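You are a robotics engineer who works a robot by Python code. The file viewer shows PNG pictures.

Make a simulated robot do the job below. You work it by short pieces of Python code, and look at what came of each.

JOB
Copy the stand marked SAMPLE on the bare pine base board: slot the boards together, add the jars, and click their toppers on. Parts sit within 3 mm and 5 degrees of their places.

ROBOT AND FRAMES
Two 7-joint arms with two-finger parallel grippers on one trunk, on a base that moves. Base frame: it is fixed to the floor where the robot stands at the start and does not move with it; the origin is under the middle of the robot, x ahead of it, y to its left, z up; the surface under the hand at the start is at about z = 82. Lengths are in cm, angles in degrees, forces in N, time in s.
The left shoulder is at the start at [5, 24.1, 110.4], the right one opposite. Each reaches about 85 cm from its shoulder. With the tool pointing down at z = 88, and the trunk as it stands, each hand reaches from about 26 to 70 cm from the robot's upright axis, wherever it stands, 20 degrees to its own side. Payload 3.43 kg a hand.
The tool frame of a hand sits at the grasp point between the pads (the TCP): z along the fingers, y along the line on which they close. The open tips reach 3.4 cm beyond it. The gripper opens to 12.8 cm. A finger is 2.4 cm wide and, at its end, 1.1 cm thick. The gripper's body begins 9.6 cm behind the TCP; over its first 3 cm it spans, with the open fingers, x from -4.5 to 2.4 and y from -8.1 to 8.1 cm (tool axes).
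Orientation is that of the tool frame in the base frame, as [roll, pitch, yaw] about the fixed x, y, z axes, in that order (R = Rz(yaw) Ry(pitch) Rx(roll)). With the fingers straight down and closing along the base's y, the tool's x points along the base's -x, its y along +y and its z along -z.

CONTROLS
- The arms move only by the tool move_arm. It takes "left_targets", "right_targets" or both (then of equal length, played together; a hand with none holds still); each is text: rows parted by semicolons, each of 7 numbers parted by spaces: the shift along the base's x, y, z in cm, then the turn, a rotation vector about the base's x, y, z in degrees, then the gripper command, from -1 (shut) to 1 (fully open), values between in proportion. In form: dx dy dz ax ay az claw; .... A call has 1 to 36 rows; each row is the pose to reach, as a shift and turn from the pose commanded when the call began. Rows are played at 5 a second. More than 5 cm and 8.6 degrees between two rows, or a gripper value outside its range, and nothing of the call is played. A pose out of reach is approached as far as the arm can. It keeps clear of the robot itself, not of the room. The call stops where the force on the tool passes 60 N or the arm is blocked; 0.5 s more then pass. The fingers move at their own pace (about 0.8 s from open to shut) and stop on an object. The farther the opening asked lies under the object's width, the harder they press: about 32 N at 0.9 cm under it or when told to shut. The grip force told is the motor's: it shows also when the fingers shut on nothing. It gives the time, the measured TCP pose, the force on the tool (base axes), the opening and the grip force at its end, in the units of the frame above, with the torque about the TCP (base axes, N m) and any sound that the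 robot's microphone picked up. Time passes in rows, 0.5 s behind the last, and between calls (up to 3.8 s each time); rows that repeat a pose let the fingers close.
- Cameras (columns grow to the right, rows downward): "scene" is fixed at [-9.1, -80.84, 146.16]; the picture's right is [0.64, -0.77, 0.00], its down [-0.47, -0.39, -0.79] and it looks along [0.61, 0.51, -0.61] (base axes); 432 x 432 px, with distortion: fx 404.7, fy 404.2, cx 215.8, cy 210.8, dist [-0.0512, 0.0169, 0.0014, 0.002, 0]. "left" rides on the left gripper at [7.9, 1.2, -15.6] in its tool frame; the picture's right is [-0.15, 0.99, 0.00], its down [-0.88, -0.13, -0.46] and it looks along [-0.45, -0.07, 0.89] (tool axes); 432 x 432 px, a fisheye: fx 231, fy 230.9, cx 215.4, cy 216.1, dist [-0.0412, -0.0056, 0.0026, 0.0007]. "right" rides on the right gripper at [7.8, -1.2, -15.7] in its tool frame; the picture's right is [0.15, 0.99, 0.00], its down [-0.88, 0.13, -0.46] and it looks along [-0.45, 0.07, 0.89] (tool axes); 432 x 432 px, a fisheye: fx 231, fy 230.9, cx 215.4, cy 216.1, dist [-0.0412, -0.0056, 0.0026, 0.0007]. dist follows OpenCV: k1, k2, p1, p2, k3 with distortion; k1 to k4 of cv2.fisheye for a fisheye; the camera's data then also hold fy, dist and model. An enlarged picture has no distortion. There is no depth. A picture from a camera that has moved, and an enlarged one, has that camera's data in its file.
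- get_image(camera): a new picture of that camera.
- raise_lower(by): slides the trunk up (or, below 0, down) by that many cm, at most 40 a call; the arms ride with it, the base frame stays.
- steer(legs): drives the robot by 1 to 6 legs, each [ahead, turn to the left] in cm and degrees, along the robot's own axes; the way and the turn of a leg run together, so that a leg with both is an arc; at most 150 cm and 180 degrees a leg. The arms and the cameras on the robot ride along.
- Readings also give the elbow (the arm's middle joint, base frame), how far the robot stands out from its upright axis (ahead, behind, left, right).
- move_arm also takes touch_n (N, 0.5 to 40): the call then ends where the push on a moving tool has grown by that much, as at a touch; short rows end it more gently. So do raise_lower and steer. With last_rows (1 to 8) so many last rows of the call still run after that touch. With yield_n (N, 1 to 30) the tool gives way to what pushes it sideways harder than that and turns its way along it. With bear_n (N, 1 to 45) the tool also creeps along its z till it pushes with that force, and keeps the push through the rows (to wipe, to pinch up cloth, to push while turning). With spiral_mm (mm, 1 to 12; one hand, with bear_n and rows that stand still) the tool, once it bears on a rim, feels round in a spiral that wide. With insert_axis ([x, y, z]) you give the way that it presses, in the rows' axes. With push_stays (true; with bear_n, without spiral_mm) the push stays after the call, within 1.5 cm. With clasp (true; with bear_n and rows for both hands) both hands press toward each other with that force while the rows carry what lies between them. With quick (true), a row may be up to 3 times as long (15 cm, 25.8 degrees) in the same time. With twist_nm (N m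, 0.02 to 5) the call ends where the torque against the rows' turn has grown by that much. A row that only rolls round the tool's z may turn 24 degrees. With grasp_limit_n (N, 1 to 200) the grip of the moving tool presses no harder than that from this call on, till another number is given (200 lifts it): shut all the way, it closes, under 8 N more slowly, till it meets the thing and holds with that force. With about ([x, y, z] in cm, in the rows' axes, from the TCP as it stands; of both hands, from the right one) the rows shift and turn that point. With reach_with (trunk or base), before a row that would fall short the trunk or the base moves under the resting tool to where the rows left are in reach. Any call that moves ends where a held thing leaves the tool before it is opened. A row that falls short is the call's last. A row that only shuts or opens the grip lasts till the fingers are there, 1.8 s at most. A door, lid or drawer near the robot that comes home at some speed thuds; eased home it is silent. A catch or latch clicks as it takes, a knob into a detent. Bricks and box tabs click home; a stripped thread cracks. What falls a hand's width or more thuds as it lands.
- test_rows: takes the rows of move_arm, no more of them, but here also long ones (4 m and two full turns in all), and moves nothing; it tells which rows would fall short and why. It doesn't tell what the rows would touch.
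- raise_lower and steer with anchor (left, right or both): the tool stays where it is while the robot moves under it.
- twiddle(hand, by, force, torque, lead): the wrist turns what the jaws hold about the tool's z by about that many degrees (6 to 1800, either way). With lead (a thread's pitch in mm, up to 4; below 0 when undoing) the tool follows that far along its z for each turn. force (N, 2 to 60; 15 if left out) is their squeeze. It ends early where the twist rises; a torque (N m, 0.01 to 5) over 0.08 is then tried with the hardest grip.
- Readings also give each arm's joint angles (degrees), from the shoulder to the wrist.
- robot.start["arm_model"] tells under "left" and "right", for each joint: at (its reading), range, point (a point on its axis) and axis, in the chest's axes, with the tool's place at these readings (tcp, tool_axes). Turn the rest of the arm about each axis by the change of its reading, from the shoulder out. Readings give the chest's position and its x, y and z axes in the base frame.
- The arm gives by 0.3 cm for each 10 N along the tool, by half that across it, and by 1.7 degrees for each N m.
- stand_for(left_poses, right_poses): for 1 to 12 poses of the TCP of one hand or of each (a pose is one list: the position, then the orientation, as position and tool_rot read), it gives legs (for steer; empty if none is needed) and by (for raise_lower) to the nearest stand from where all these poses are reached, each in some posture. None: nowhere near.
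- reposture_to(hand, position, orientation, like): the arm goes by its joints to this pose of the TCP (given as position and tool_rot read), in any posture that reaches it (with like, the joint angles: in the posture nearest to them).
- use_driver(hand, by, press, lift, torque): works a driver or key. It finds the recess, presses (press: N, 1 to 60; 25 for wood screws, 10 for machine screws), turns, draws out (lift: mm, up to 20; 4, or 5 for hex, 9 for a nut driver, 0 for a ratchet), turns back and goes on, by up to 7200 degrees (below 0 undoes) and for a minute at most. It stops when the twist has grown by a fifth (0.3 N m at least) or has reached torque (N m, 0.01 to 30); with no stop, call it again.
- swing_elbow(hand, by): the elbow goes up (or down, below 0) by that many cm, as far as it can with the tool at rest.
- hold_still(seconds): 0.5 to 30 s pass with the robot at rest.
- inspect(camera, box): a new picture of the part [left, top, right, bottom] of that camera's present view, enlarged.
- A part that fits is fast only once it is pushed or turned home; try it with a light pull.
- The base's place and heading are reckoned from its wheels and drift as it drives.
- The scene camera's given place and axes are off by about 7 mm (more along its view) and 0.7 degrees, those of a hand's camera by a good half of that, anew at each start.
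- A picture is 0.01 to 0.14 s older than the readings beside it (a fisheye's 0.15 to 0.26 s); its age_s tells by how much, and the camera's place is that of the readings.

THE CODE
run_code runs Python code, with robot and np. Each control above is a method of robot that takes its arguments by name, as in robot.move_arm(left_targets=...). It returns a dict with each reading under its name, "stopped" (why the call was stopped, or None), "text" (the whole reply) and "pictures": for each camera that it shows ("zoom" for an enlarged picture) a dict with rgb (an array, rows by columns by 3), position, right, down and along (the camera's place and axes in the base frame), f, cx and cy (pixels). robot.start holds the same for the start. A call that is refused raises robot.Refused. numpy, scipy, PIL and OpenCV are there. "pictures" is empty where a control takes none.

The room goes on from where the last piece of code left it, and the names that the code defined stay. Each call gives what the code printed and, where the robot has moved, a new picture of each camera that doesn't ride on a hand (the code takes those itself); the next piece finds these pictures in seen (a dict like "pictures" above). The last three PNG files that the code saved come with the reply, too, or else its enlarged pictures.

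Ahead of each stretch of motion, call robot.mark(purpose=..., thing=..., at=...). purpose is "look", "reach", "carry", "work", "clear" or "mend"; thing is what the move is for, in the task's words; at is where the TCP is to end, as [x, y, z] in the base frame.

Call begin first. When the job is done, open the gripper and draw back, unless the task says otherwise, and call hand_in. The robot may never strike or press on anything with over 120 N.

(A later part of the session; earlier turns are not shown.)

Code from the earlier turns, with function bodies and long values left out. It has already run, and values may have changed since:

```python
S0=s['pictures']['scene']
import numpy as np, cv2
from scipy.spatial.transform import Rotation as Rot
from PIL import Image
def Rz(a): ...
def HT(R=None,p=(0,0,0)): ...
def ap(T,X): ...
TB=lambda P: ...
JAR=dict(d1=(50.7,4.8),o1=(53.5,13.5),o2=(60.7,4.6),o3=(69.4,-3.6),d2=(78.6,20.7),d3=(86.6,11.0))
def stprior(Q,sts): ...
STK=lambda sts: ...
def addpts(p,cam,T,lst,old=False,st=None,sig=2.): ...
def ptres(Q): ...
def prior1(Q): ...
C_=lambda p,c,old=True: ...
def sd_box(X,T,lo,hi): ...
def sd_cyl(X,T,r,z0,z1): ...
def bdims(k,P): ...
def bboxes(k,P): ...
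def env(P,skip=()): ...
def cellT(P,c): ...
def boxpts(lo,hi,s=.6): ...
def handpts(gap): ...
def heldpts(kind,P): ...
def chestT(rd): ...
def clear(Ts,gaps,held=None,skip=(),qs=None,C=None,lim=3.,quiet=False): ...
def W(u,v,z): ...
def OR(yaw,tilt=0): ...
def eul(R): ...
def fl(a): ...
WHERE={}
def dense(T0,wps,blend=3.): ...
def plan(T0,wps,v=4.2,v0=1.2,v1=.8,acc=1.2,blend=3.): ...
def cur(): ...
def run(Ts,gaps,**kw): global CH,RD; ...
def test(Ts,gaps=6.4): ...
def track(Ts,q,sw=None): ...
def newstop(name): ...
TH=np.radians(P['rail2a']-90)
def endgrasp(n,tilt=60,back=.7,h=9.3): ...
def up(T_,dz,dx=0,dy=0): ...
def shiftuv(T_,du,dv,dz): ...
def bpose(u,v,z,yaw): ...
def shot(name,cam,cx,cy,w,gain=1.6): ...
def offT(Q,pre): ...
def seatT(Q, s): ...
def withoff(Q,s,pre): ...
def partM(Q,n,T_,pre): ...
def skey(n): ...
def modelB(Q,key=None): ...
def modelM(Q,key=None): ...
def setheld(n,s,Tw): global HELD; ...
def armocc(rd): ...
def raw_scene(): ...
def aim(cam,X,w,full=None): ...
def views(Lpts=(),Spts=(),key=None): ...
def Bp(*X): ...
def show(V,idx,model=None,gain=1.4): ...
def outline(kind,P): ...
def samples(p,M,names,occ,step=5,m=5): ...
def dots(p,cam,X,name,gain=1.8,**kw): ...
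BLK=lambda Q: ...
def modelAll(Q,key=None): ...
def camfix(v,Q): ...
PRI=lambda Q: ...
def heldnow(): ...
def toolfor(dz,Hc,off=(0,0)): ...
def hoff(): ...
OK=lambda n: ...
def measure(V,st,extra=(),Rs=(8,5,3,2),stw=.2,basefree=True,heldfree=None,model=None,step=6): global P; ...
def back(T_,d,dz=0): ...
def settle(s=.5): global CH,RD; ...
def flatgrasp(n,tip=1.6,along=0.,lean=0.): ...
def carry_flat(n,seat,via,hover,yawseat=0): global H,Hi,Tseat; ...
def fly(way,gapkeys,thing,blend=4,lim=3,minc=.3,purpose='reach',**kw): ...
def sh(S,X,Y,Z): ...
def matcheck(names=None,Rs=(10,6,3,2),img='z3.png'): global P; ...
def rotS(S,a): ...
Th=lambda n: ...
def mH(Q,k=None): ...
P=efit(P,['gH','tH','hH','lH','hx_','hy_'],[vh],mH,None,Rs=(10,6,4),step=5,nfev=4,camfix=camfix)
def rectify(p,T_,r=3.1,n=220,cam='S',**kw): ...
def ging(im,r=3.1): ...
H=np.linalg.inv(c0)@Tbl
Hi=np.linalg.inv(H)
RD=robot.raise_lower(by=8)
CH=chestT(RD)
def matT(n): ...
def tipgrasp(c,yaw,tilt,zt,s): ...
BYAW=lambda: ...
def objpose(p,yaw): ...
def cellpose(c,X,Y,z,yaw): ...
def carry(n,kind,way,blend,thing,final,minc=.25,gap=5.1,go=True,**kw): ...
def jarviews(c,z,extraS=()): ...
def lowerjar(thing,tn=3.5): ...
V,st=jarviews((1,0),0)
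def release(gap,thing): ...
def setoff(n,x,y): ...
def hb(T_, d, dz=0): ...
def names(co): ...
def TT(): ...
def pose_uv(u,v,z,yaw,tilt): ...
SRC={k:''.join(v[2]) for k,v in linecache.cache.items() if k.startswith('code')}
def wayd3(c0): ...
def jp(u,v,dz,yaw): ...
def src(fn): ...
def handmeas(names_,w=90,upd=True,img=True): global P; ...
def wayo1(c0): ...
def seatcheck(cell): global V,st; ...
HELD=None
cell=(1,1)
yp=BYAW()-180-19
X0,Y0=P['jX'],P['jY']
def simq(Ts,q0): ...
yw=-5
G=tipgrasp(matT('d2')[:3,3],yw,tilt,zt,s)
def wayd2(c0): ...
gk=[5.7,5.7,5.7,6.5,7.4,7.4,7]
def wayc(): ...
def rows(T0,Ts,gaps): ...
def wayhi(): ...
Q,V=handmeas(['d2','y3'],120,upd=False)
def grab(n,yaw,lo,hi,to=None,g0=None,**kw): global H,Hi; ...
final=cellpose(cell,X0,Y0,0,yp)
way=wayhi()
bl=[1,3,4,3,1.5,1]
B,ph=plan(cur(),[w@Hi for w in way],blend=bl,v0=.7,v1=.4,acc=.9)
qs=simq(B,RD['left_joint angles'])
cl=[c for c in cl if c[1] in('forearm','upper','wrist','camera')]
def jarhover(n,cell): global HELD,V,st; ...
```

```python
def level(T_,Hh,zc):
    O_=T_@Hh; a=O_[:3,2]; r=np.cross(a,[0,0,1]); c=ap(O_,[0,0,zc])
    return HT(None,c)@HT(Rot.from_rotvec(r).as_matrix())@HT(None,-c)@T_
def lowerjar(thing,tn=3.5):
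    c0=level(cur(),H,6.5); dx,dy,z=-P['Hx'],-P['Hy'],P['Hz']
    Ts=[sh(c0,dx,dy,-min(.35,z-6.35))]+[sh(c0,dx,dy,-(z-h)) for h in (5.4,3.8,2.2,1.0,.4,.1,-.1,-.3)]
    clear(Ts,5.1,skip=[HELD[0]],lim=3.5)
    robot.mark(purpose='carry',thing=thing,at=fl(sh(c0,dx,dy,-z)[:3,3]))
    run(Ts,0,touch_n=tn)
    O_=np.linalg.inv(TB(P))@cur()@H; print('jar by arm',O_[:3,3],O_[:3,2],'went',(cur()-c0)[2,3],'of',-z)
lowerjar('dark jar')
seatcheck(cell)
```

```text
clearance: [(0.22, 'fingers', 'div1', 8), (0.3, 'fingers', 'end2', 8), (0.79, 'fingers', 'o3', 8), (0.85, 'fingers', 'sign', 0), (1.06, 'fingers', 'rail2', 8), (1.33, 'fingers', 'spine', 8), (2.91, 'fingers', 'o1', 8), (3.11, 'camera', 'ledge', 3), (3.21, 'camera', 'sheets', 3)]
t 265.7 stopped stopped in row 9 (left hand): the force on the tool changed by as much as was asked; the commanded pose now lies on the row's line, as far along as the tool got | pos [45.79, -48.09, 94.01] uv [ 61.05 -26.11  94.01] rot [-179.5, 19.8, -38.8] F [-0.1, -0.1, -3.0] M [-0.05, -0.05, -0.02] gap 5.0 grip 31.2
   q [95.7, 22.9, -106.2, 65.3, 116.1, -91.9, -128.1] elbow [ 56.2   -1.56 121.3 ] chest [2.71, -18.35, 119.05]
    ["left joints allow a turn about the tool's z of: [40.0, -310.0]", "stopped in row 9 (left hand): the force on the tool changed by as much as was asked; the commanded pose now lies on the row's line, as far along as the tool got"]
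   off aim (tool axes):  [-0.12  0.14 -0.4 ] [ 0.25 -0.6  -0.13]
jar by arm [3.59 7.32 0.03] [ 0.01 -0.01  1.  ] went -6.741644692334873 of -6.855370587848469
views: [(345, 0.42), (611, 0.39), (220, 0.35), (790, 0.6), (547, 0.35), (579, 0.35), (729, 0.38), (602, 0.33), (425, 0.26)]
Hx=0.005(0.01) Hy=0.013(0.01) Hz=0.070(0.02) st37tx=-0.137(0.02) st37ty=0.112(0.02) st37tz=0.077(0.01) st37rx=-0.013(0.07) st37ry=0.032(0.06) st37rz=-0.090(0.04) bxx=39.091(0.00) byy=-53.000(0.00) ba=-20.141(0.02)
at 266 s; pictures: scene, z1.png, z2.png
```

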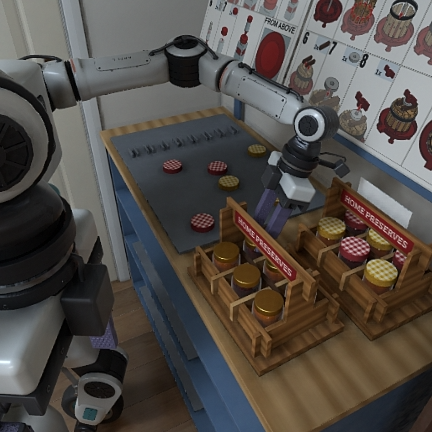

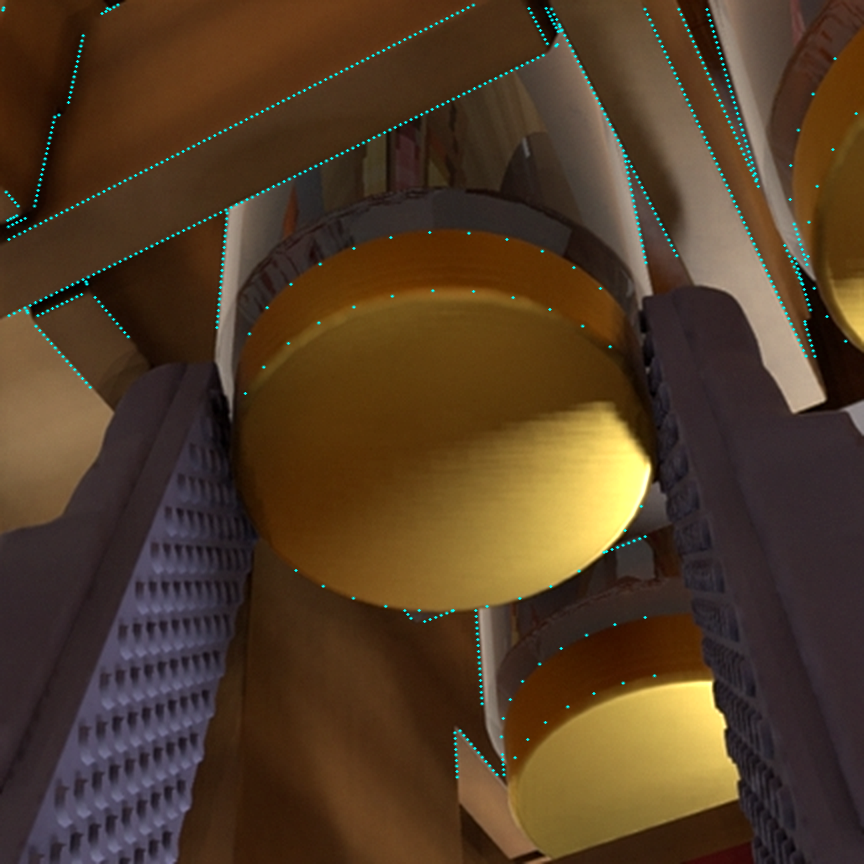

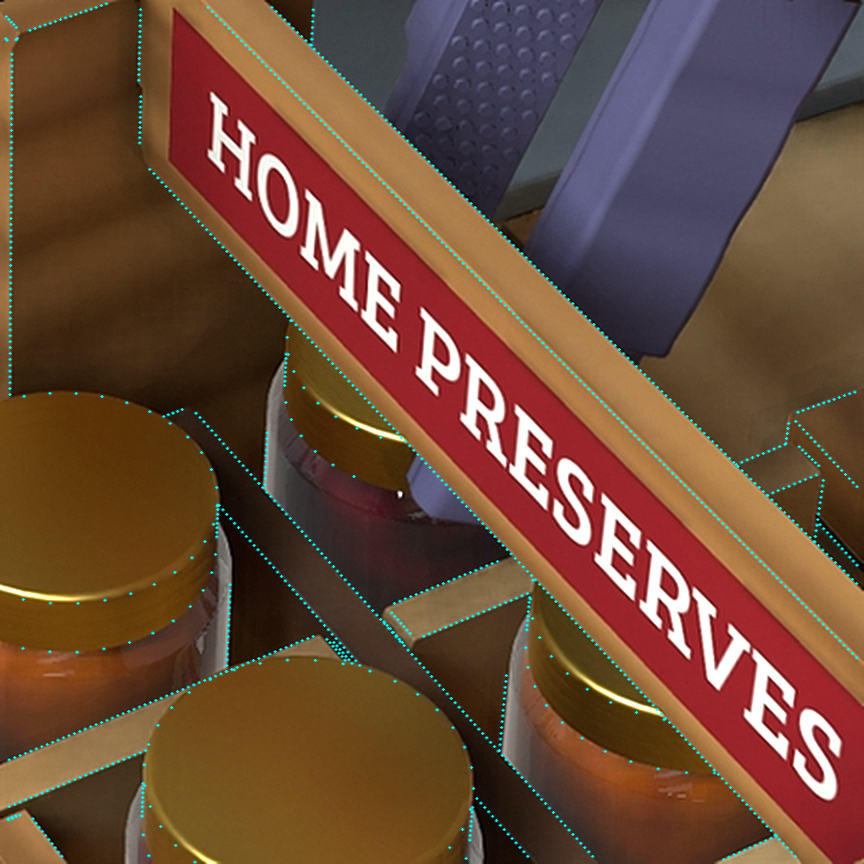

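```python
WHERE['d2']=cell; HELD=None; setoff('d2',P['Hx'],P['Hy'])
matcheck(['r1','r2','r3','y1'],img=None)
GA={}; ims=[]
for n in ('r1','r2','r3','y1','y3'):
    p=aim('scene',[P[n+'x'],P[n+'y'],P['zm']+1],72,S0)
    im=rectify(p,HT(Rz(np.degrees(TH)),(P[n+'x'],P[n+'y'],P['zm']+P['hTo']))); GA[n]=ging(im); ims.append(im)
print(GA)
Image.fromarray(np.clip(np.concatenate(ims,1)*1.6,0,255).astype(np.uint8)).save('z1.png')
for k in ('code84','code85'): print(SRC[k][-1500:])
shot('z2.png','scene',365,245,90,1.8);
```

```text
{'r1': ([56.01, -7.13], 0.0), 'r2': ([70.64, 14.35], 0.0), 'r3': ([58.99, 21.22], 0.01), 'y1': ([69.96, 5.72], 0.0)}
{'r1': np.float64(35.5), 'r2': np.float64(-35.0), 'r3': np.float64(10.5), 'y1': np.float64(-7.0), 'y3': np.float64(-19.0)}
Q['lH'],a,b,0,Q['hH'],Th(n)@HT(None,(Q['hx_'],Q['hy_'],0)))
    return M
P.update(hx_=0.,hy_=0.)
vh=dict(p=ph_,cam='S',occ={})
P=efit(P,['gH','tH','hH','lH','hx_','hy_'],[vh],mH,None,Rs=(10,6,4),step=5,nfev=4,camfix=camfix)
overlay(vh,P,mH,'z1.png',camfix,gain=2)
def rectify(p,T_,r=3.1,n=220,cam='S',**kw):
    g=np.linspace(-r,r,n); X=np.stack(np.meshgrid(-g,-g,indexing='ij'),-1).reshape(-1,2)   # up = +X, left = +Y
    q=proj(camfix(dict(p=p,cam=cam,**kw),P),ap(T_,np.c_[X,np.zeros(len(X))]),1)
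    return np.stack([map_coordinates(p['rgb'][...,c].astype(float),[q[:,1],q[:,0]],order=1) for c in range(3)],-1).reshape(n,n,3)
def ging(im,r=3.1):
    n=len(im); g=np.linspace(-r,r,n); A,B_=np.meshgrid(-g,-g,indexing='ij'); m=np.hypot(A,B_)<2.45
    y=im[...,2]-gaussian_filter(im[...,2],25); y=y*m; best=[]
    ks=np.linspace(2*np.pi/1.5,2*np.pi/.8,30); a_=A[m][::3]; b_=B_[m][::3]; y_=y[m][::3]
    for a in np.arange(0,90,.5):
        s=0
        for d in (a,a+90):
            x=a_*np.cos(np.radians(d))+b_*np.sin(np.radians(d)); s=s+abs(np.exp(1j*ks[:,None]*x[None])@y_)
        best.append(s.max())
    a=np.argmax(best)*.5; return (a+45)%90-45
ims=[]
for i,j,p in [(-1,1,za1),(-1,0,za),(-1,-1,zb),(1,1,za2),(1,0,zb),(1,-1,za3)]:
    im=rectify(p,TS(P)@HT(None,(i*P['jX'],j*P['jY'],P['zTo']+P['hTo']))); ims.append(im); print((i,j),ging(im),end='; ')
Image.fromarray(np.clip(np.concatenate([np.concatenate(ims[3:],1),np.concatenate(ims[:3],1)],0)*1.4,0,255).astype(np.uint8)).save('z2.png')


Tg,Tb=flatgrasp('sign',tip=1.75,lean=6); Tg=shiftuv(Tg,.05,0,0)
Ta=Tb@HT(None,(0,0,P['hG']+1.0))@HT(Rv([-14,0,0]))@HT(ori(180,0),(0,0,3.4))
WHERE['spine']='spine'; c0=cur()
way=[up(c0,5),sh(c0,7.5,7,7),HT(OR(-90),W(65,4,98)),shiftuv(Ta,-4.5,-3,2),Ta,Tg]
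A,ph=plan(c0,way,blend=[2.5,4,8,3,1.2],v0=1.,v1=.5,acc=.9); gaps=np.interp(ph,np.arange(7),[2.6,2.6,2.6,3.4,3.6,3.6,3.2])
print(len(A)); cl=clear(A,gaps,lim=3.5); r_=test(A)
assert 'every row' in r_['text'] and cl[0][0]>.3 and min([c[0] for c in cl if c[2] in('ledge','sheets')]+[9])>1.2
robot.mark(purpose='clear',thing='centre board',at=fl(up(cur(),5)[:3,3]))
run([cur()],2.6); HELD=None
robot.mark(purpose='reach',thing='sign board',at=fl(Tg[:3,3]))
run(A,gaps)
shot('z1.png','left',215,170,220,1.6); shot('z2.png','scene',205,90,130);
at 266 s; pictures: z1.png, z2.png
```

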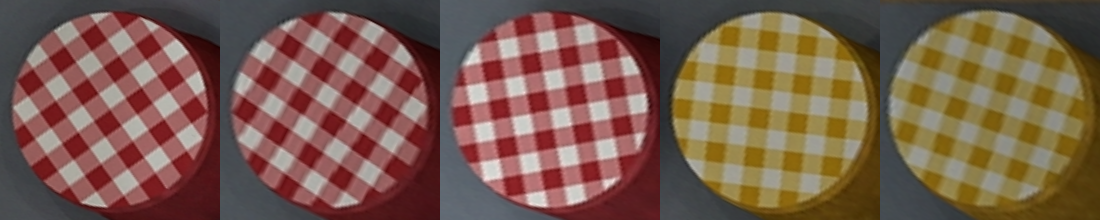

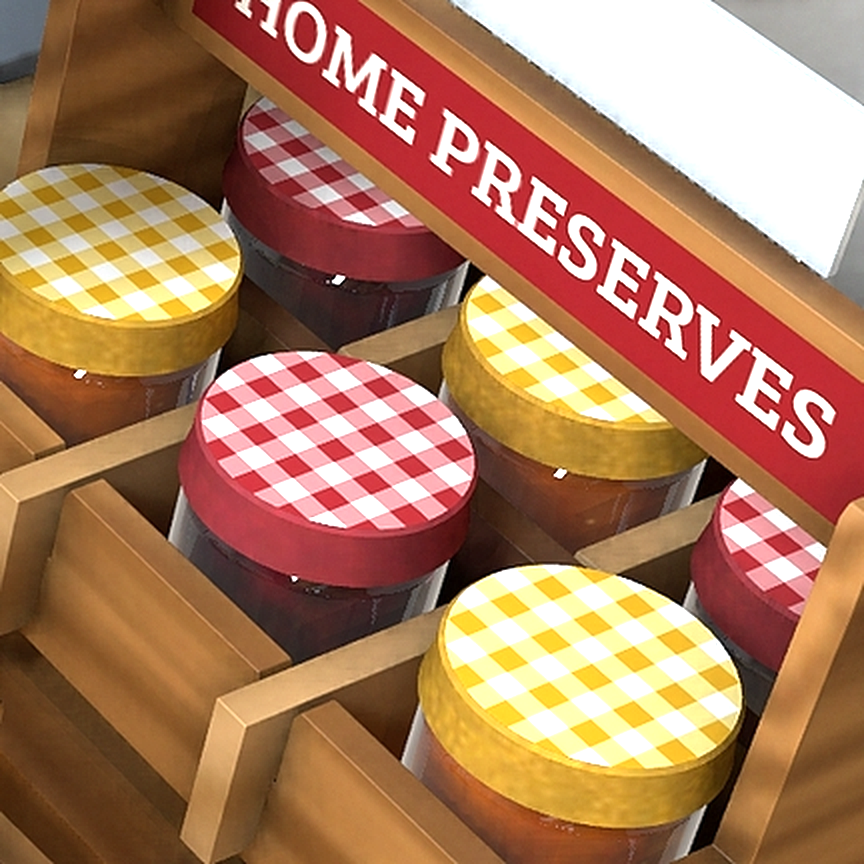

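```python
def topseat(c,yp,dz=0,dX=0,dY=0): return cellpose(c,c[0]*P['jX']+dX,c[1]*P['jY']+dY,P['zTo']+dz,yp)
for tilt in (0,14,35):
    zt=.3+1.2*np.sin(np.radians(tilt)); s=0 if tilt<20 else .5
    G=tipgrasp([0,0,0],0,tilt,zt,s); Hh=np.linalg.inv(G)@objpose([0,0,0],0)
    for ph_ in (14,17,20,23,26):
        F=topseat((-1,1),BYAW()+ph_)@np.linalg.inv(Hh)
        cl=clear([F,up(F,1.3)],6.35,lim=1.2,skip=['o1'],quiet=True); print(tilt,ph_,[(c[0],c[2]) for c in cl])
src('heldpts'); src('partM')
```

```text
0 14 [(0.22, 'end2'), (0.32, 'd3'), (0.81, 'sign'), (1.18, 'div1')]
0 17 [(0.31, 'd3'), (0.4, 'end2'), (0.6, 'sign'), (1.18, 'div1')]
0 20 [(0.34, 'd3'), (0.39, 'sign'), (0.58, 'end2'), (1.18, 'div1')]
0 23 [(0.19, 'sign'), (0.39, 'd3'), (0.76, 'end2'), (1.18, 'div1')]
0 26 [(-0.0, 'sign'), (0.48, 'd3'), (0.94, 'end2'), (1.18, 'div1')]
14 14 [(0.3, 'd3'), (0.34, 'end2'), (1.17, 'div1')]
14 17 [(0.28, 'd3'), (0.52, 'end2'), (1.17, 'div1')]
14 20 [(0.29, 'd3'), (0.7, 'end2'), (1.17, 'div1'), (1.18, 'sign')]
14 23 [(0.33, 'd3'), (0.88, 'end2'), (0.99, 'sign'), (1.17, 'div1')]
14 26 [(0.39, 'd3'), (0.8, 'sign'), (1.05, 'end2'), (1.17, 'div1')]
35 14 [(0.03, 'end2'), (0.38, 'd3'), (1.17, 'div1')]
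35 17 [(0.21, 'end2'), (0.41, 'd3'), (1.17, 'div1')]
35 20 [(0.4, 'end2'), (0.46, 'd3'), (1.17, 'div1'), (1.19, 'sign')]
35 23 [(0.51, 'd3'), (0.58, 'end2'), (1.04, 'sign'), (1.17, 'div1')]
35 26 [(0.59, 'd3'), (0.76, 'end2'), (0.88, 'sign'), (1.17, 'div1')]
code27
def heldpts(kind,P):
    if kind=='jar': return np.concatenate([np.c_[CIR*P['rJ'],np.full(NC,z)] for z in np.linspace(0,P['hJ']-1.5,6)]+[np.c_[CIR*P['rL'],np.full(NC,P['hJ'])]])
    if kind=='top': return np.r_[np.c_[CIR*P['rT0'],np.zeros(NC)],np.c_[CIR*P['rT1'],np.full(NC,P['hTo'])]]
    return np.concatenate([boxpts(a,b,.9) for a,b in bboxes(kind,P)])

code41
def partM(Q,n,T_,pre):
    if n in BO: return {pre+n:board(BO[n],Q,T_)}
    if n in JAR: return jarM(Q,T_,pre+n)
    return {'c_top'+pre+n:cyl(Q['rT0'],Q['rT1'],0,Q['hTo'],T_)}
at 266 s; pictures: none, as the robot has not moved
```

```python
n='r1'; cell=(1,1); yp=BYAW()-198; yw=-198+GA[n]
G=tipgrasp(matT(n)[:3,3],yw,0,.35,0)
def wayr1(c0): 
    T1=sh(c0,.6,0,2.2); 
    return [T1,pose_uv(63.6,-23.5,97.3,-190,8),pose_uv(62,-14,96,-172,0),up(G,3.5),G]
gk=[5.7,5.7,5.7,6.8,7.4,7.4]; bl=[1.2,2.5,4,2]
c0=cur(); A,ph=plan(c0,wayr1(c0),blend=bl,v0=1.,v1=.5,acc=1.1); print(len(A)); cl=clear(A,np.interp(ph,range(6),gk),lim=4); r_=test(A)
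```

```text
11
clearance: [(0.33, 'fingers', 'mat', 10), (0.52, 'fingers', 'd2', 0), (0.7, 'fingers', 'o3', 0), (0.72, 'fingers', 'r1', 9), (0.84, 'fingers', 'end2', 0), (1.34, 'fingers', 'table', 10), (1.91, 'fingers', 'sign', 0), (2.06, 'fingers', 'div1', 0), (2.23, 'fingers', 'rail2', 0), (2.61, 'camera', 'ledge', 0)]
every row is in reach
at 266 s; pictures: scene
```

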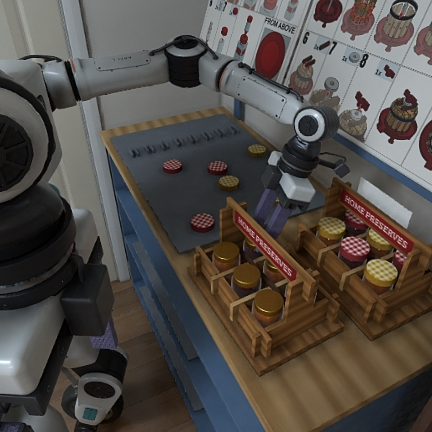

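```python
def perrow(Ts,gaps,objs,held=None,skip=()):
    out=[]
    for T_,g in zip(Ts,np.broadcast_to(gaps,len(Ts))):
        cl=[c[0] for c in clear([T_],g,held=held,skip=skip,lim=9,quiet=True) if c[2] in objs]; out.append(min(cl+[9]))
    print(objs,out); return np.array(out)
pr=perrow(A,np.interp(ph,range(6),gk),['end2','sign'])
assert pr[1:].min()>1.0
release(5.7,'dark jar')
fly(wayr1(cur()),gk,'red topper',blend=bl,lim=1.5,minc=.25); settle()
print('off',(np.linalg.inv(G)@cur())[:3,3])
Q,V=handmeas([n],110,upd=False)
print('topper in hand',np.linalg.inv(cur())@[Q[n+'x'],Q[n+'y'],P['zm'],1])
shot('z2.png','scene',202,215,72,1.6);
```

```text
['end2', 'sign'] [0.84, 1.6, 2.83, 2.7, 2.12, 2.95, 4.53, 4.54, 5.97, 6.16, 6.16]
t 266.5 stopped None | pos [45.8, -48.09, 94.02] uv [ 61.06 -26.11  94.02] rot [-179.5, 19.8, -38.8] F [-0.5, 0.6, -0.3] M [-0.02, 0.0, -0.02] gap 5.69 grip 0.0
   q [95.6, 22.9, -106.2, 65.2, 116.1, -91.9, -128.2] elbow [ 56.2   -1.56 121.3 ] chest [2.71, -18.35, 119.06]
    ["left joints allow a turn about the tool's z of: [40.0, -310.0]"]
   off aim (tool axes):  [ 0.   -0.01 -0.01] [-0.  0. -0.]
11 rows
clearance: [(0.33, 'fingers', 'mat', 10), (0.52, 'fingers', 'd2', 0), (0.71, 'fingers', 'o3', 0), (0.72, 'fingers', 'r1', 9), (0.85, 'fingers', 'end2', 0), (1.34, 'fingers', 'table', 10)]
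every row is in reach
t 269.4 stopped None | pos [48.66, -28.78, 86.71] uv [56.07 -7.24 86.71] rot [-179.9, -0.1, -6.0] F [0.1, -0.5, 0.2] M [0.0, 0.02, 0.01] gap 7.39 grip 0.1
   q [101.5, 65.5, -120.8, 121.4, 83.2, -70.3, -78.9] elbow [ 51.09  20.6  120.96] chest [2.69, -18.43, 118.84]
    ["left joints allow a turn about the tool's z of: [90.0, -250.0]"]
   off aim (tool axes):  [ 0.03  0.12 -0.01] [0.1  0.1  0.25]
settled by [-0.01 -0.01  0.01] [-0.1  0.   0.1] F [-0.4, 0.2, 0.2]
off [ 0.02  0.13 -0.02]
views: [(61, 0.35)]
r1x=48.615(0.02) r1y=-28.797(0.02)
r1 uv [56.03 -7.27] moved [ 0.03 -0.14]
topper in hand [-0.04  0.01  3.77  1.  ]
at 270 s; pictures: scene, z1.png, z2.png
```

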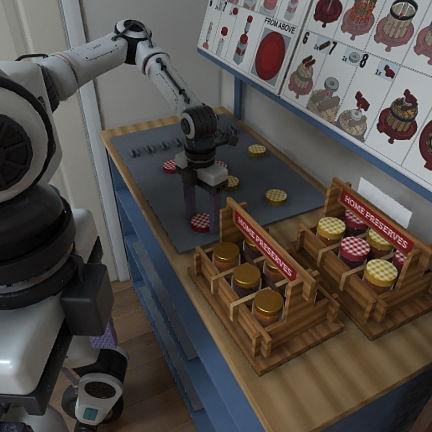

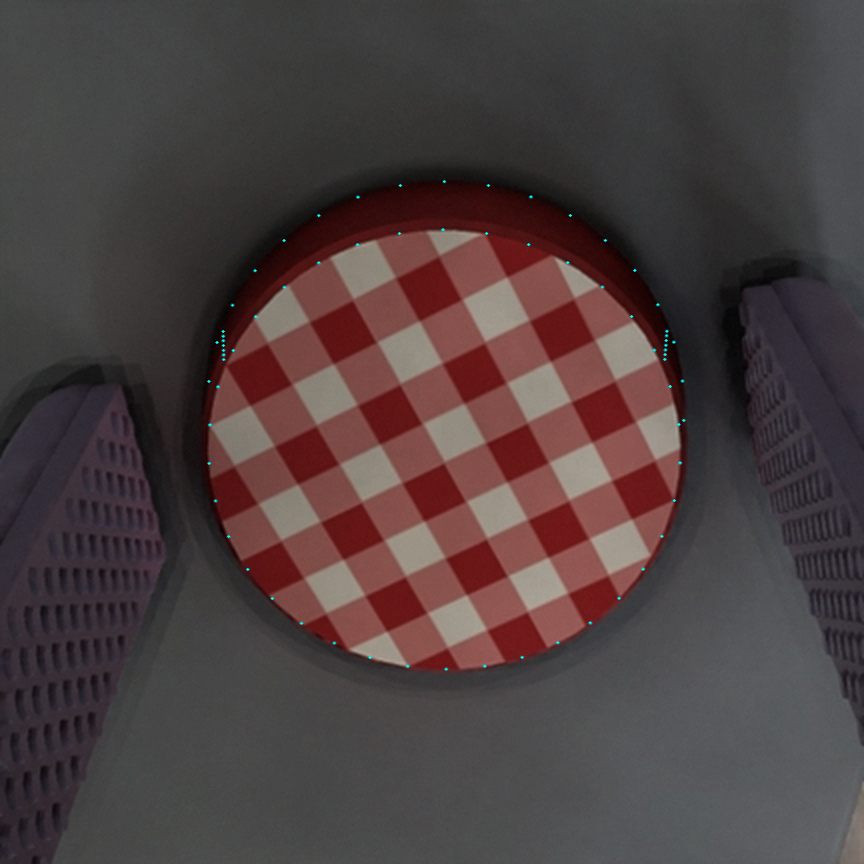

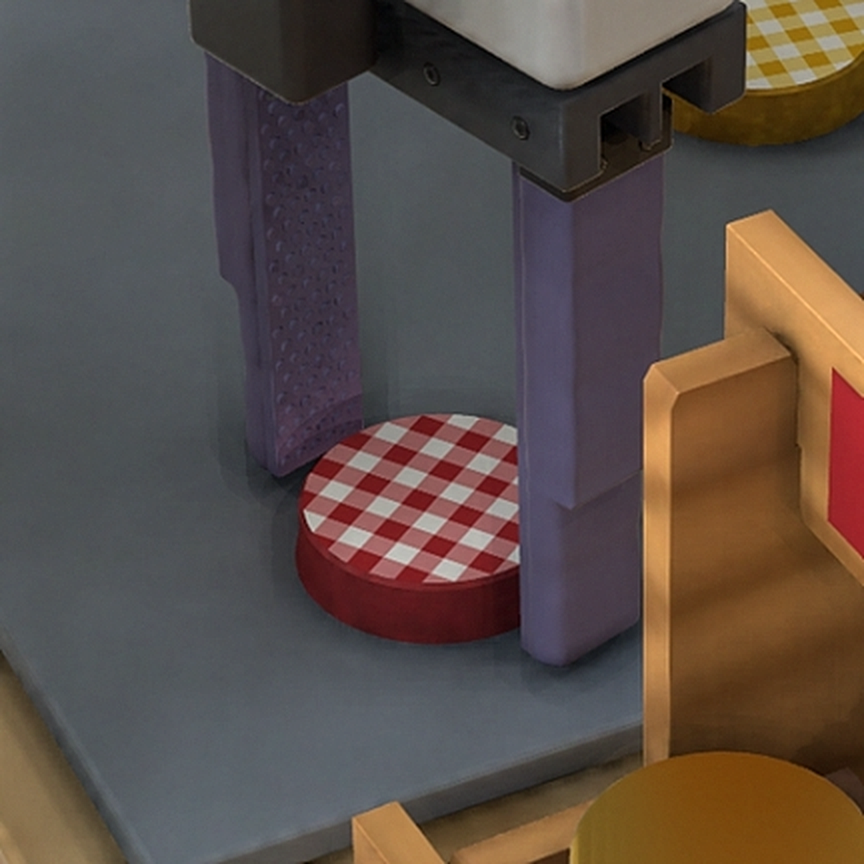

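```python
P[n+'x'],P[n+'y']=Q[n+'x'],Q[n+'y']
robot.mark(purpose='reach',thing='red topper',at=fl(cur()[:3,3]))
O=grab(n,yw,5.4,6.2); gp=RD['left_finger_gap']
p=shot('z1.png','left',215,190,130)
X0,Y0=cell[0]*P['jX'],cell[1]*P['jY']; final=topseat(cell,yp)
way=[up(O,4.5),cellpose(cell,7.9,17.5,9.6,yp+8),cellpose(cell,7.9,Y0+.2,9.6,yp),cellpose(cell,X0+.9,Y0-.1,9.3,yp),cellpose(cell,X0+.2,Y0,8.6,yp)]; bl=[2.5,3,2.,.5]
print(carry(n,'top',way,bl,'red topper',final,gap=gp,go=False))
B,ph=plan(cur(),[w@Hi for w in way],blend=bl,v0=.7,v1=.4,acc=.9); perrow(B,gp,['end2','sign'],held=('top',H),skip=[n]);
```

```text
t 271.2 stopped None | pos [48.66, -28.79, 86.72] uv [56.07 -7.25 86.72] rot [180.0, -0.1, -6.1] F [0.3, 0.1, 0.6] M [0.03, 0.01, -0.02] gap 5.61 grip 31.9
   q [101.5, 65.5, -120.8, 121.4, 83.2, -70.3, -78.9] elbow [ 51.09  20.6  120.96] chest [2.69, -18.43, 118.84]
    ["left joints allow a turn about the tool's z of: [90.0, -250.0]"]
   off aim (tool axes):  [ 0.01 -0.    0.  ] [0. 0. 0.]
part in hand [-0.05 -0.    3.77] centred by -0.012074106609603149
12 rows
clearance: [(0.42, 'held', 'end2', 10), (0.62, 'fingers', 'end2', 10), (0.74, 'held', 'd2', 10), (0.86, 'fingers', 'sign', 10), (1.07, 'fingers', 'd2', 10), (1.24, 'fingers', 'o3', 10), (1.59, 'held', 'sign', 9), (1.91, 'held', 'o3', 10), (2.09, 'held', 'o1', 10)]
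at the seat clearance: [(0.32, 'fingers', 'o3', 0), (0.51, 'fingers', 'end2', 0), (0.54, 'fingers', 'sign', 0), (0.6, 'fingers', 'd2', 0), (1.24, 'fingers', 'div1', 0), (1.43, 'fingers', 'rail2', 0), (1.47, 'fingers', 'spine', 0)]
every row is in reach
True
['end2', 'sign'] [6.04, 6.01, 5.43, 4.44, 4.83, 3.6, 2.8, 2.0, 2.3, 1.37, 0.63, 0.42]
at 271 s; pictures: scene, z1.png
```

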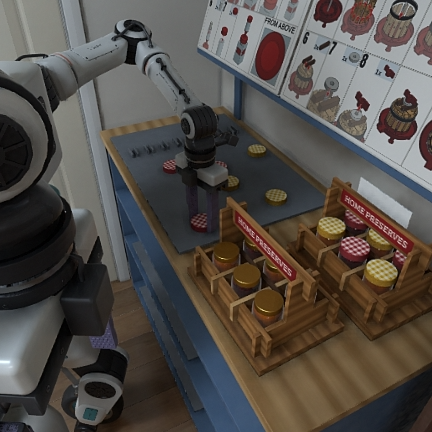

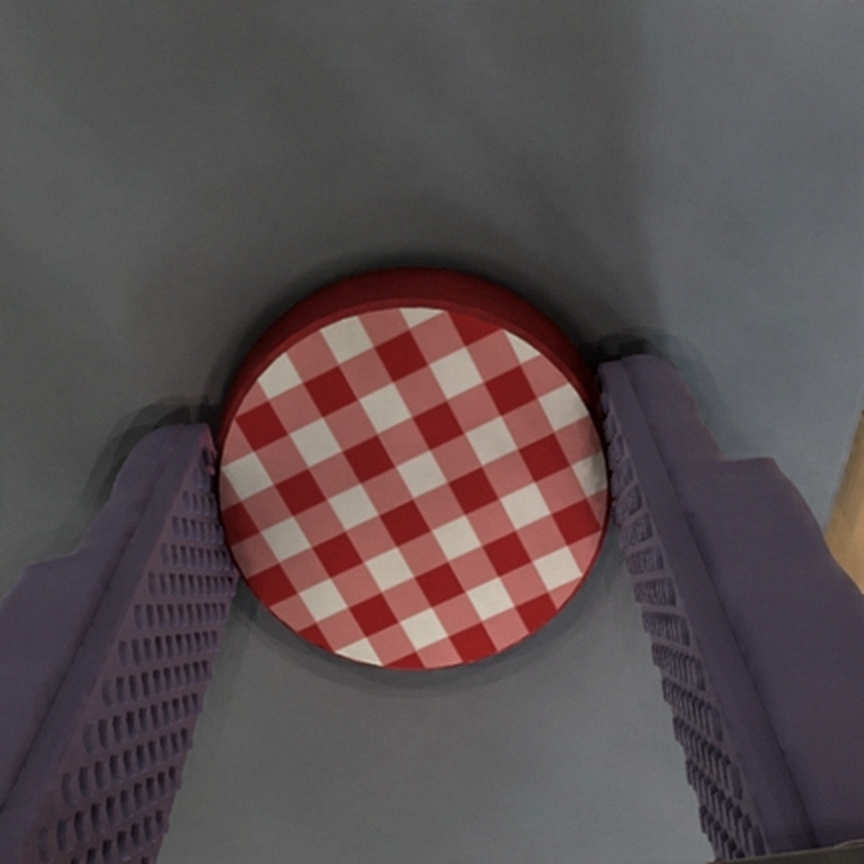

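```python
way=[up(O,4.5),cellpose(cell,7.9,17.5,10.2,yp+8),cellpose(cell,7.9,Y0+.1,10.2,yp),cellpose(cell,X0+.55,Y0-.05,10.0,yp)]; bl=[2.5,3,1.8]
carry(n,'top',way,bl,'red topper',final,gap=gp)
JARAT=lambda c:[k for k in JAR if WHERE.get(k)==tuple(c)][0]
def topviews(c,z):
    X,Y=c[0]*P['jX'],c[1]*P['jY']
    return views([(Bp(X,Y,z+.5),110),(Bp(X*1.8,Y,5),130),(Bp(X*1.8,Y+8,5),120),(Bp(X*1.8,Y-8,5),120)]+([(Bp(14,Y,3),130)] if c[0]>0 else []),[(Bp(X,Y,z),72),(Bp(-3,0,6),72),(Bp(-6,11,3),72),(Bp(-8,-13,0),72)])
def tophover(n,cell,jarfree=True,Rs=(16,10,5,3,2)):
    global HELD,V,st
    HELD=(n,(cell[0],cell[1],1)); O_=np.linalg.inv(TB(P))@cur()@H; j=JARAT(cell)
    P['Hx'],P['Hy'],P['Hz']=O_[0,3]-cell[0]*P['jX'],O_[1,3]-cell[1]*P['jY'],O_[2,3]-P['zTo']; P['Ha']=P['Hb']=P['Hc']=0.
    print('by arm',[round(P[k],2) for k in('Hx','Hy','Hz')],O_[:3,2],'jar was',round(P['o_'+j+'x'],2),round(P['o_'+j+'y'],2))
    V,st=topviews(cell,O_[2,3]); measure(V,st,extra=['o_'+j+'x','o_'+j+'y'] if jarfree else [],Rs=Rs,heldfree=['Hx','Hy','Hz'],step=4); show(V,[0,len(V)-4])
tophover(n,cell)
```

```text
12 rows
clearance: [(0.52, 'held', 'end2', 10), (0.97, 'fingers', 'end2', 10), (1.0, 'held', 'sign', 10), (1.21, 'fingers', 'sign', 10), (2.1, 'held', 'd2', 10), (2.45, 'fingers', 'd2', 10)]
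at the seat clearance: [(0.32, 'fingers', 'o3', 0), (0.51, 'fingers', 'end2', 0), (0.54, 'fingers', 'sign', 0), (0.6, 'fingers', 'd2', 0), (1.24, 'fingers', 'div1', 0), (1.43, 'fingers', 'rail2', 0), (1.47, 'fingers', 'spine', 0)]
every row is in reach
t 274.0 stopped None | pos [45.43, -47.55, 97.45] uv [ 60.51 -25.76  97.45] rot [179.9, -0.3, -38.3] F [0.3, 1.0, -0.3] M [-0.06, 0.01, 0.03] gap 5.61 grip 32.1
   q [105.4, 31.9, -107.8, 91.7, 102.7, -80.2, -110.3] elbow [ 55.99   3.59 125.8 ] chest [2.65, -18.47, 118.86]
    ["left joints allow a turn about the tool's z of: [60.0, -290.0]"]
   off aim (tool axes):  [-0.18  0.    0.  ] [-0.1   0.2  -0.19]
settled by [0.02 0.02 0.  ] [ 0.  -0.1 -0.1] F [-0.4, 0.2, 0.8]
by arm [np.float64(0.39), np.float64(0.02), np.float64(3.05)] [-0.  0.  1.] jar was 0.0 0.01
views: [(555, 0.4), (928, 0.3), (356, 0.29), (1493, 0.39), (1106, 0.32), (777, 0.3), (1115, 0.39), (879, 0.32), (650, 0.26)]
Hx=0.492(0.02) Hy=0.048(0.02) Hz=3.074(0.08) st38tx=-0.093(0.03) st38ty=-0.009(0.02) st38tz=0.065(0.02) st38rx=-0.183(0.05) st38ry=0.126(0.05) st38rz=0.017(0.03) bxx=39.090(0.00) byy=-53.003(0.00) ba=-20.133(0.02) o_d2x=-0.040(0.02) o_d2y=0.063(0.02)
at 275 s; pictures: scene, z1.png, z2.png
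```

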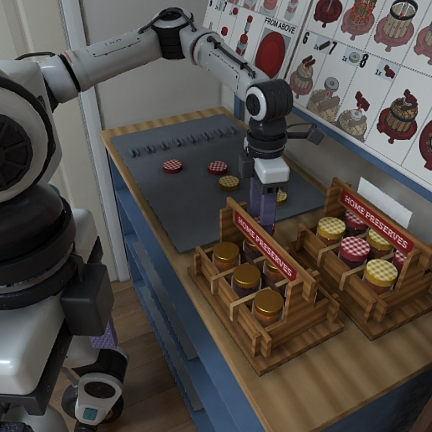

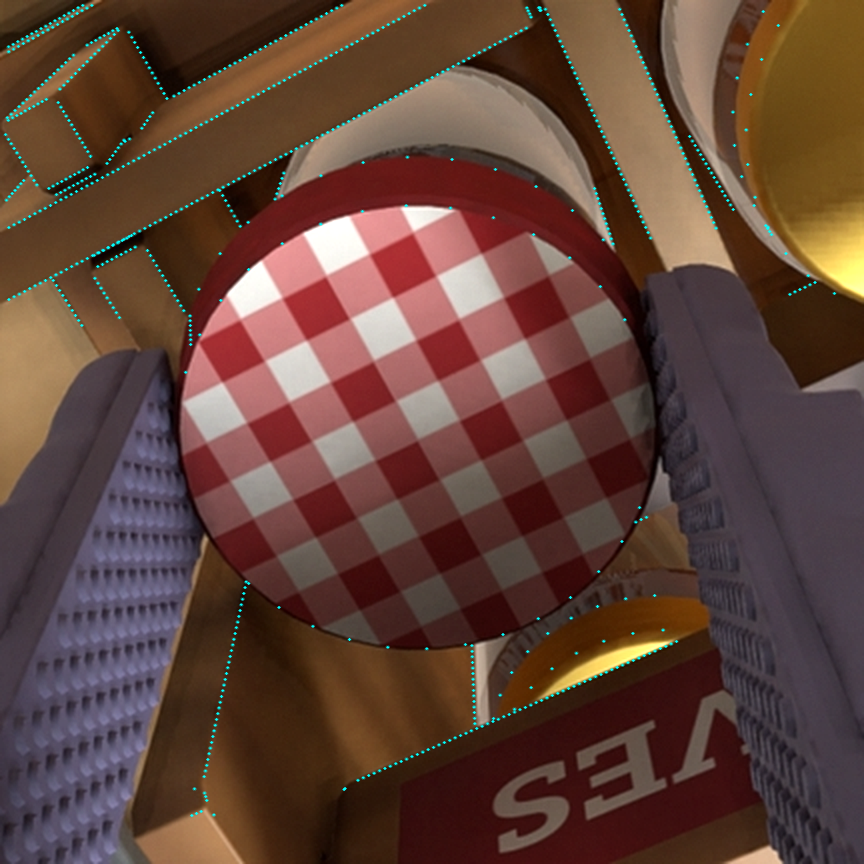

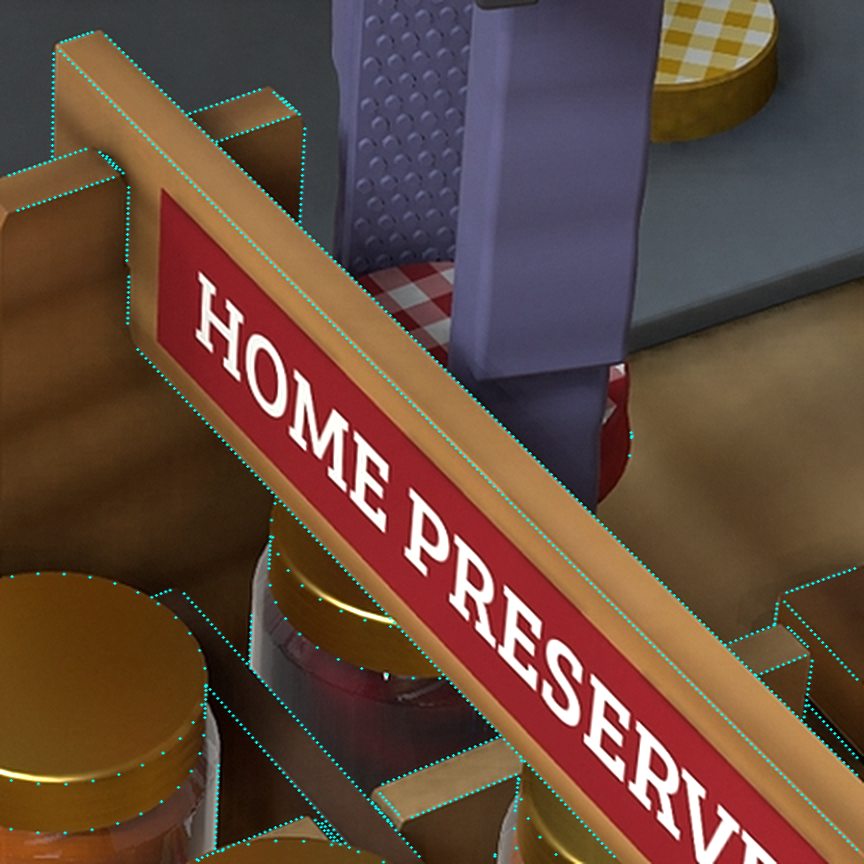

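```python
def topdown(thing,h=1.25):
    j=JARAT(HELD[1][:2]); c0=cur(); dx,dy,z=P['o_'+j+'x']-P['Hx'],P['o_'+j+'y']-P['Hy'],P['Hz']
    Ts=[sh(c0,dx*.7,dy*.7,-(z-h)*.45),sh(c0,dx,dy,-(z-h)*.85),sh(c0,dx,dy,-(z-h))]
    clear(Ts,gp,held=('top',H),skip=[HELD[0],j],lim=1.)
    robot.mark(purpose='carry',thing=thing,at=fl(sh(c0,dx,dy,-z)[:3,3])); run(Ts,0); settle()
topdown('red topper')
tophover(n,cell,Rs=(10,5,3,2))
```

```text
clearance: [(0.25, 'held', 'end2', 1), (0.26, 'fingers', 'end2', 1), (0.53, 'fingers', 'sign', 2), (0.94, 'fingers', 'o3', 2)]
t 275.4 stopped None | pos [44.97, -47.45, 95.52] uv [ 60.05 -25.85  95.52] rot [-180.0, -0.2, -38.2] F [0.5, -0.1, -0.2] M [-0.02, 0.0, 0.0] gap 5.61 grip 32.1
   q [104.8, 31.5, -110.0, 92.8, 102.1, -77.5, -109.3] elbow [ 55.47   3.55 125.03] chest [2.61, -18.46, 118.83]
    ["left joints allow a turn about the tool's z of: [60.0, -290.0]"]
   off aim (tool axes):  [0.08 0.08 0.11] [ 0.1 -0.   0. ]
settled by [0.01 0.   0.01] [-0.1  0.  -0. ] F [-0.4, -0.1, -0.9]
by arm [np.float64(-0.07), np.float64(-0.06), np.float64(1.13)] [-0.  0.  1.] jar was -0.04 0.06
views: [(571, 0.37), (905, 0.28), (334, 0.3), (1424, 0.39), (1061, 0.3), (833, 0.3), (1117, 0.37), (884, 0.32), (651, 0.26)]
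Hx=0.002(0.01) Hy=0.067(0.02) Hz=1.150(0.04) st39tx=-0.214(0.03) st39ty=0.028(0.02) st39tz=0.079(0.01) st39rx=-0.215(0.05) st39ry=0.214(0.06) st39rz=-0.030(0.03) bxx=39.090(0.00) byy=-53.003(0.00) ba=-20.130(0.02) o_d2x=-0.047(0.02) o_d2y=0.057(0.02)
at 276 s; pictures: scene, z1.png, z2.png
```

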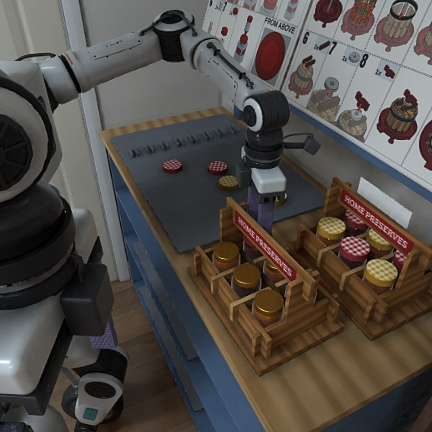

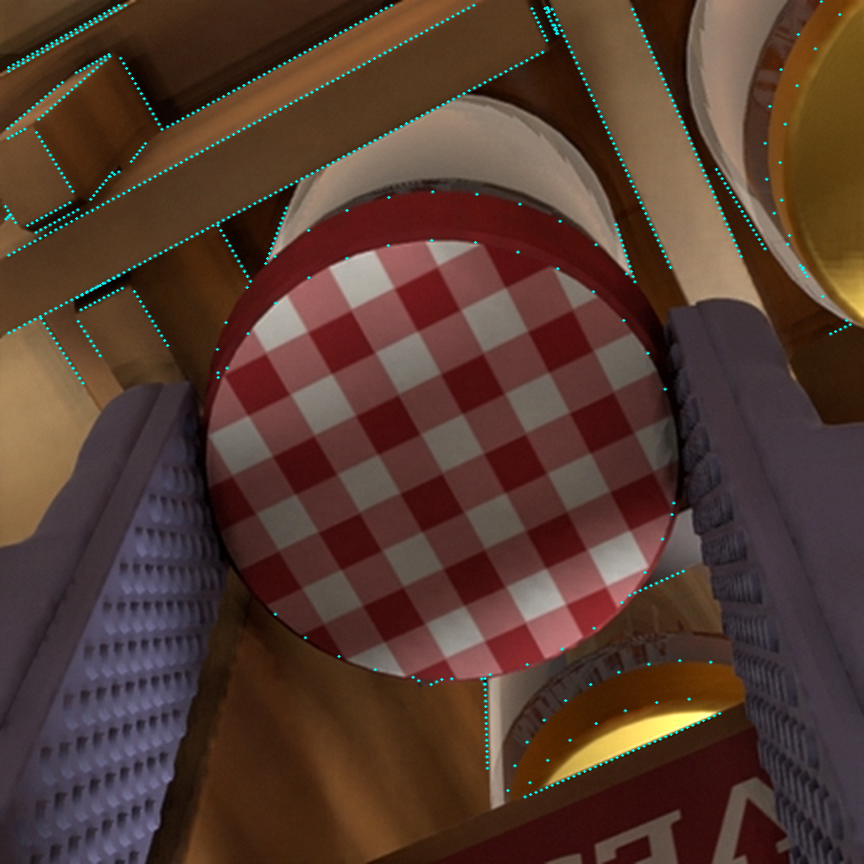

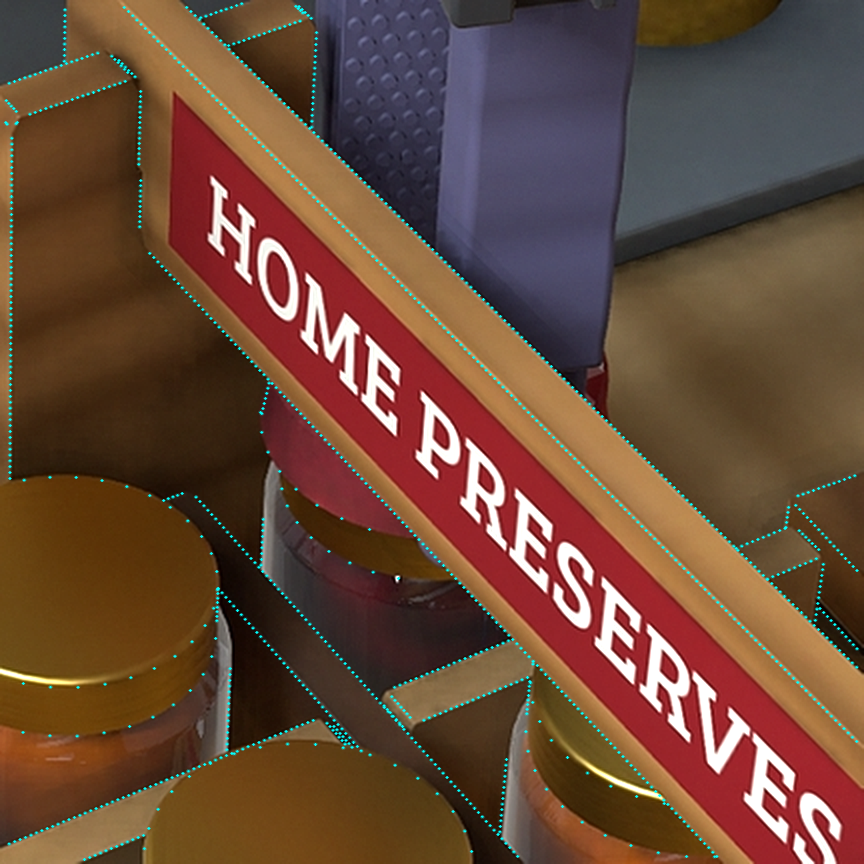

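```python
def toppress(thing,tn=15,over=1.3,step=.25,shift=True):
    j=JARAT(HELD[1][:2]); c0=cur(); dx,dy,z=(P['o_'+j+'x']-P['Hx'])*shift,(P['o_'+j+'y']-P['Hy'])*shift,P['Hz']
    Ts=[sh(c0,dx,dy,-d) for d in np.arange(.1 if shift else step,z+over+.01,step)]
    robot.mark(purpose='work',thing=thing,at=fl(sh(c0,dx,dy,-z)[:3,3])); run(Ts,0,touch_n=tn)
    print('rows',len(Ts),'went',round((cur()-c0)[2,3],2),'of',round(-z,2)); print(RD['text'])
toppress('red topper')
tophover(n,cell,Rs=(10,5,3,2))
```

```text
t 278.4 stopped stopped in row 10 (left hand): the force on the tool changed by as much as was asked; the commanded pose now lies on the row's line, as far along as the tool got | pos [45.03, -47.35, 94.48] uv [ 60.06 -25.73  94.48] rot [-180.0, -0.3, -38.2] F [0.0, 1.1, 2.4] M [0.05, -0.02, 0.0] gap 5.61 grip 31.9
   q [103.4, 31.5, -110.0, 92.7, 100.8, -76.7, -108.9] elbow [ 55.97   3.34 124.48] chest [2.58, -18.43, 118.82]
    ["left joints allow a turn about the tool's z of: [60.0, -290.0]", 'heard: snap', "stopped in row 10 (left hand): the force on the tool changed by as much as was asked; the commanded pose now lies on the row's line, as far along as the tool got"]
   off aim (tool axes):  [ 0.03 -0.13 -1.3 ] [0.1 0.1 0. ]
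rows 10 went -1.05 of -1.15
t: 278.4
left_position: [45.03, -47.35, 94.48]
left_tool_rot: [-180.0, -0.3, -38.2]
left_ft_force: [0.0, 1.1, 2.4]
left_moment: [0.05, -0.02, 0.0]
left_finger_gap: 5.61
left_finger_force: 31.9
left_joint angles: [103.4, 31.5, -110.0, 92.7, 100.8, -76.7, -108.9]
left_elbow: [52.74, -19.02, 124.48]
right_position: [-2.35, -62.25, 114.69]
right_tool_rot: [-179.9, 0.1, 128.6]
right_ft_force: [-0.5, 0.0, 0.6]
right_moment: [0.04, 0.01, 0.03]
right_finger_gap: 12.78
right_finger_force: 0.0
right_joint angles: [-5.1, 120.0, 32.2, 121.4, -51.2, 93.9, -137.0]
right_elbow: [-31.37, -56.23, 135.07]
left joints allow a turn about the tool's z of: [60.0, -290.0]
trunk travel left (down, up): [-35.9, 4.2]
robot x, y, heading: [2.8, -18.51, -51.4]
stands out: [58.9, 28.0, 45.7, 57.8]
chest position: [2.58, -18.43, 118.82]
chest axes: [[0.6252, -0.7805, 0.0004], [0.7805, 0.6252, 0.0], [-0.0003, 0.0003, 1.0]]
heard: snap
stopped in row 10 (left hand): the force on the tool changed by as much as was asked; the commanded pose now lies on the row's line, as far along as the tool got
by arm [np.float64(-0.05), np.float64(0.05), np.float64(0.08)] [-0.  0.  1.] jar was -0.05 0.06
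views: [(571, 0.38), (906, 0.36), (335, 0.28), (1375, 0.4), (1031, 0.29), (809, 0.4), (1110, 0.35), (886, 0.3), (651, 0.26)]
Hx=-0.008(0.01) Hy=0.053(0.02) Hz=-0.018(0.04) st40tx=-0.134(0.02) st40ty=-0.034(0.02) st40tz=0.025(0.01) st40rx=-0.386(0.05) st40ry=0.098(0.05) st40rz=-0.043(0.03) bxx=39.090(0.00) byy=-53.005(0.00) ba=-20.135(0.02) o_d2x=-0.034(0.02) o_d2y=0.039(0.02)
at 278 s; pictures: scene, z1.png, z2.png
```

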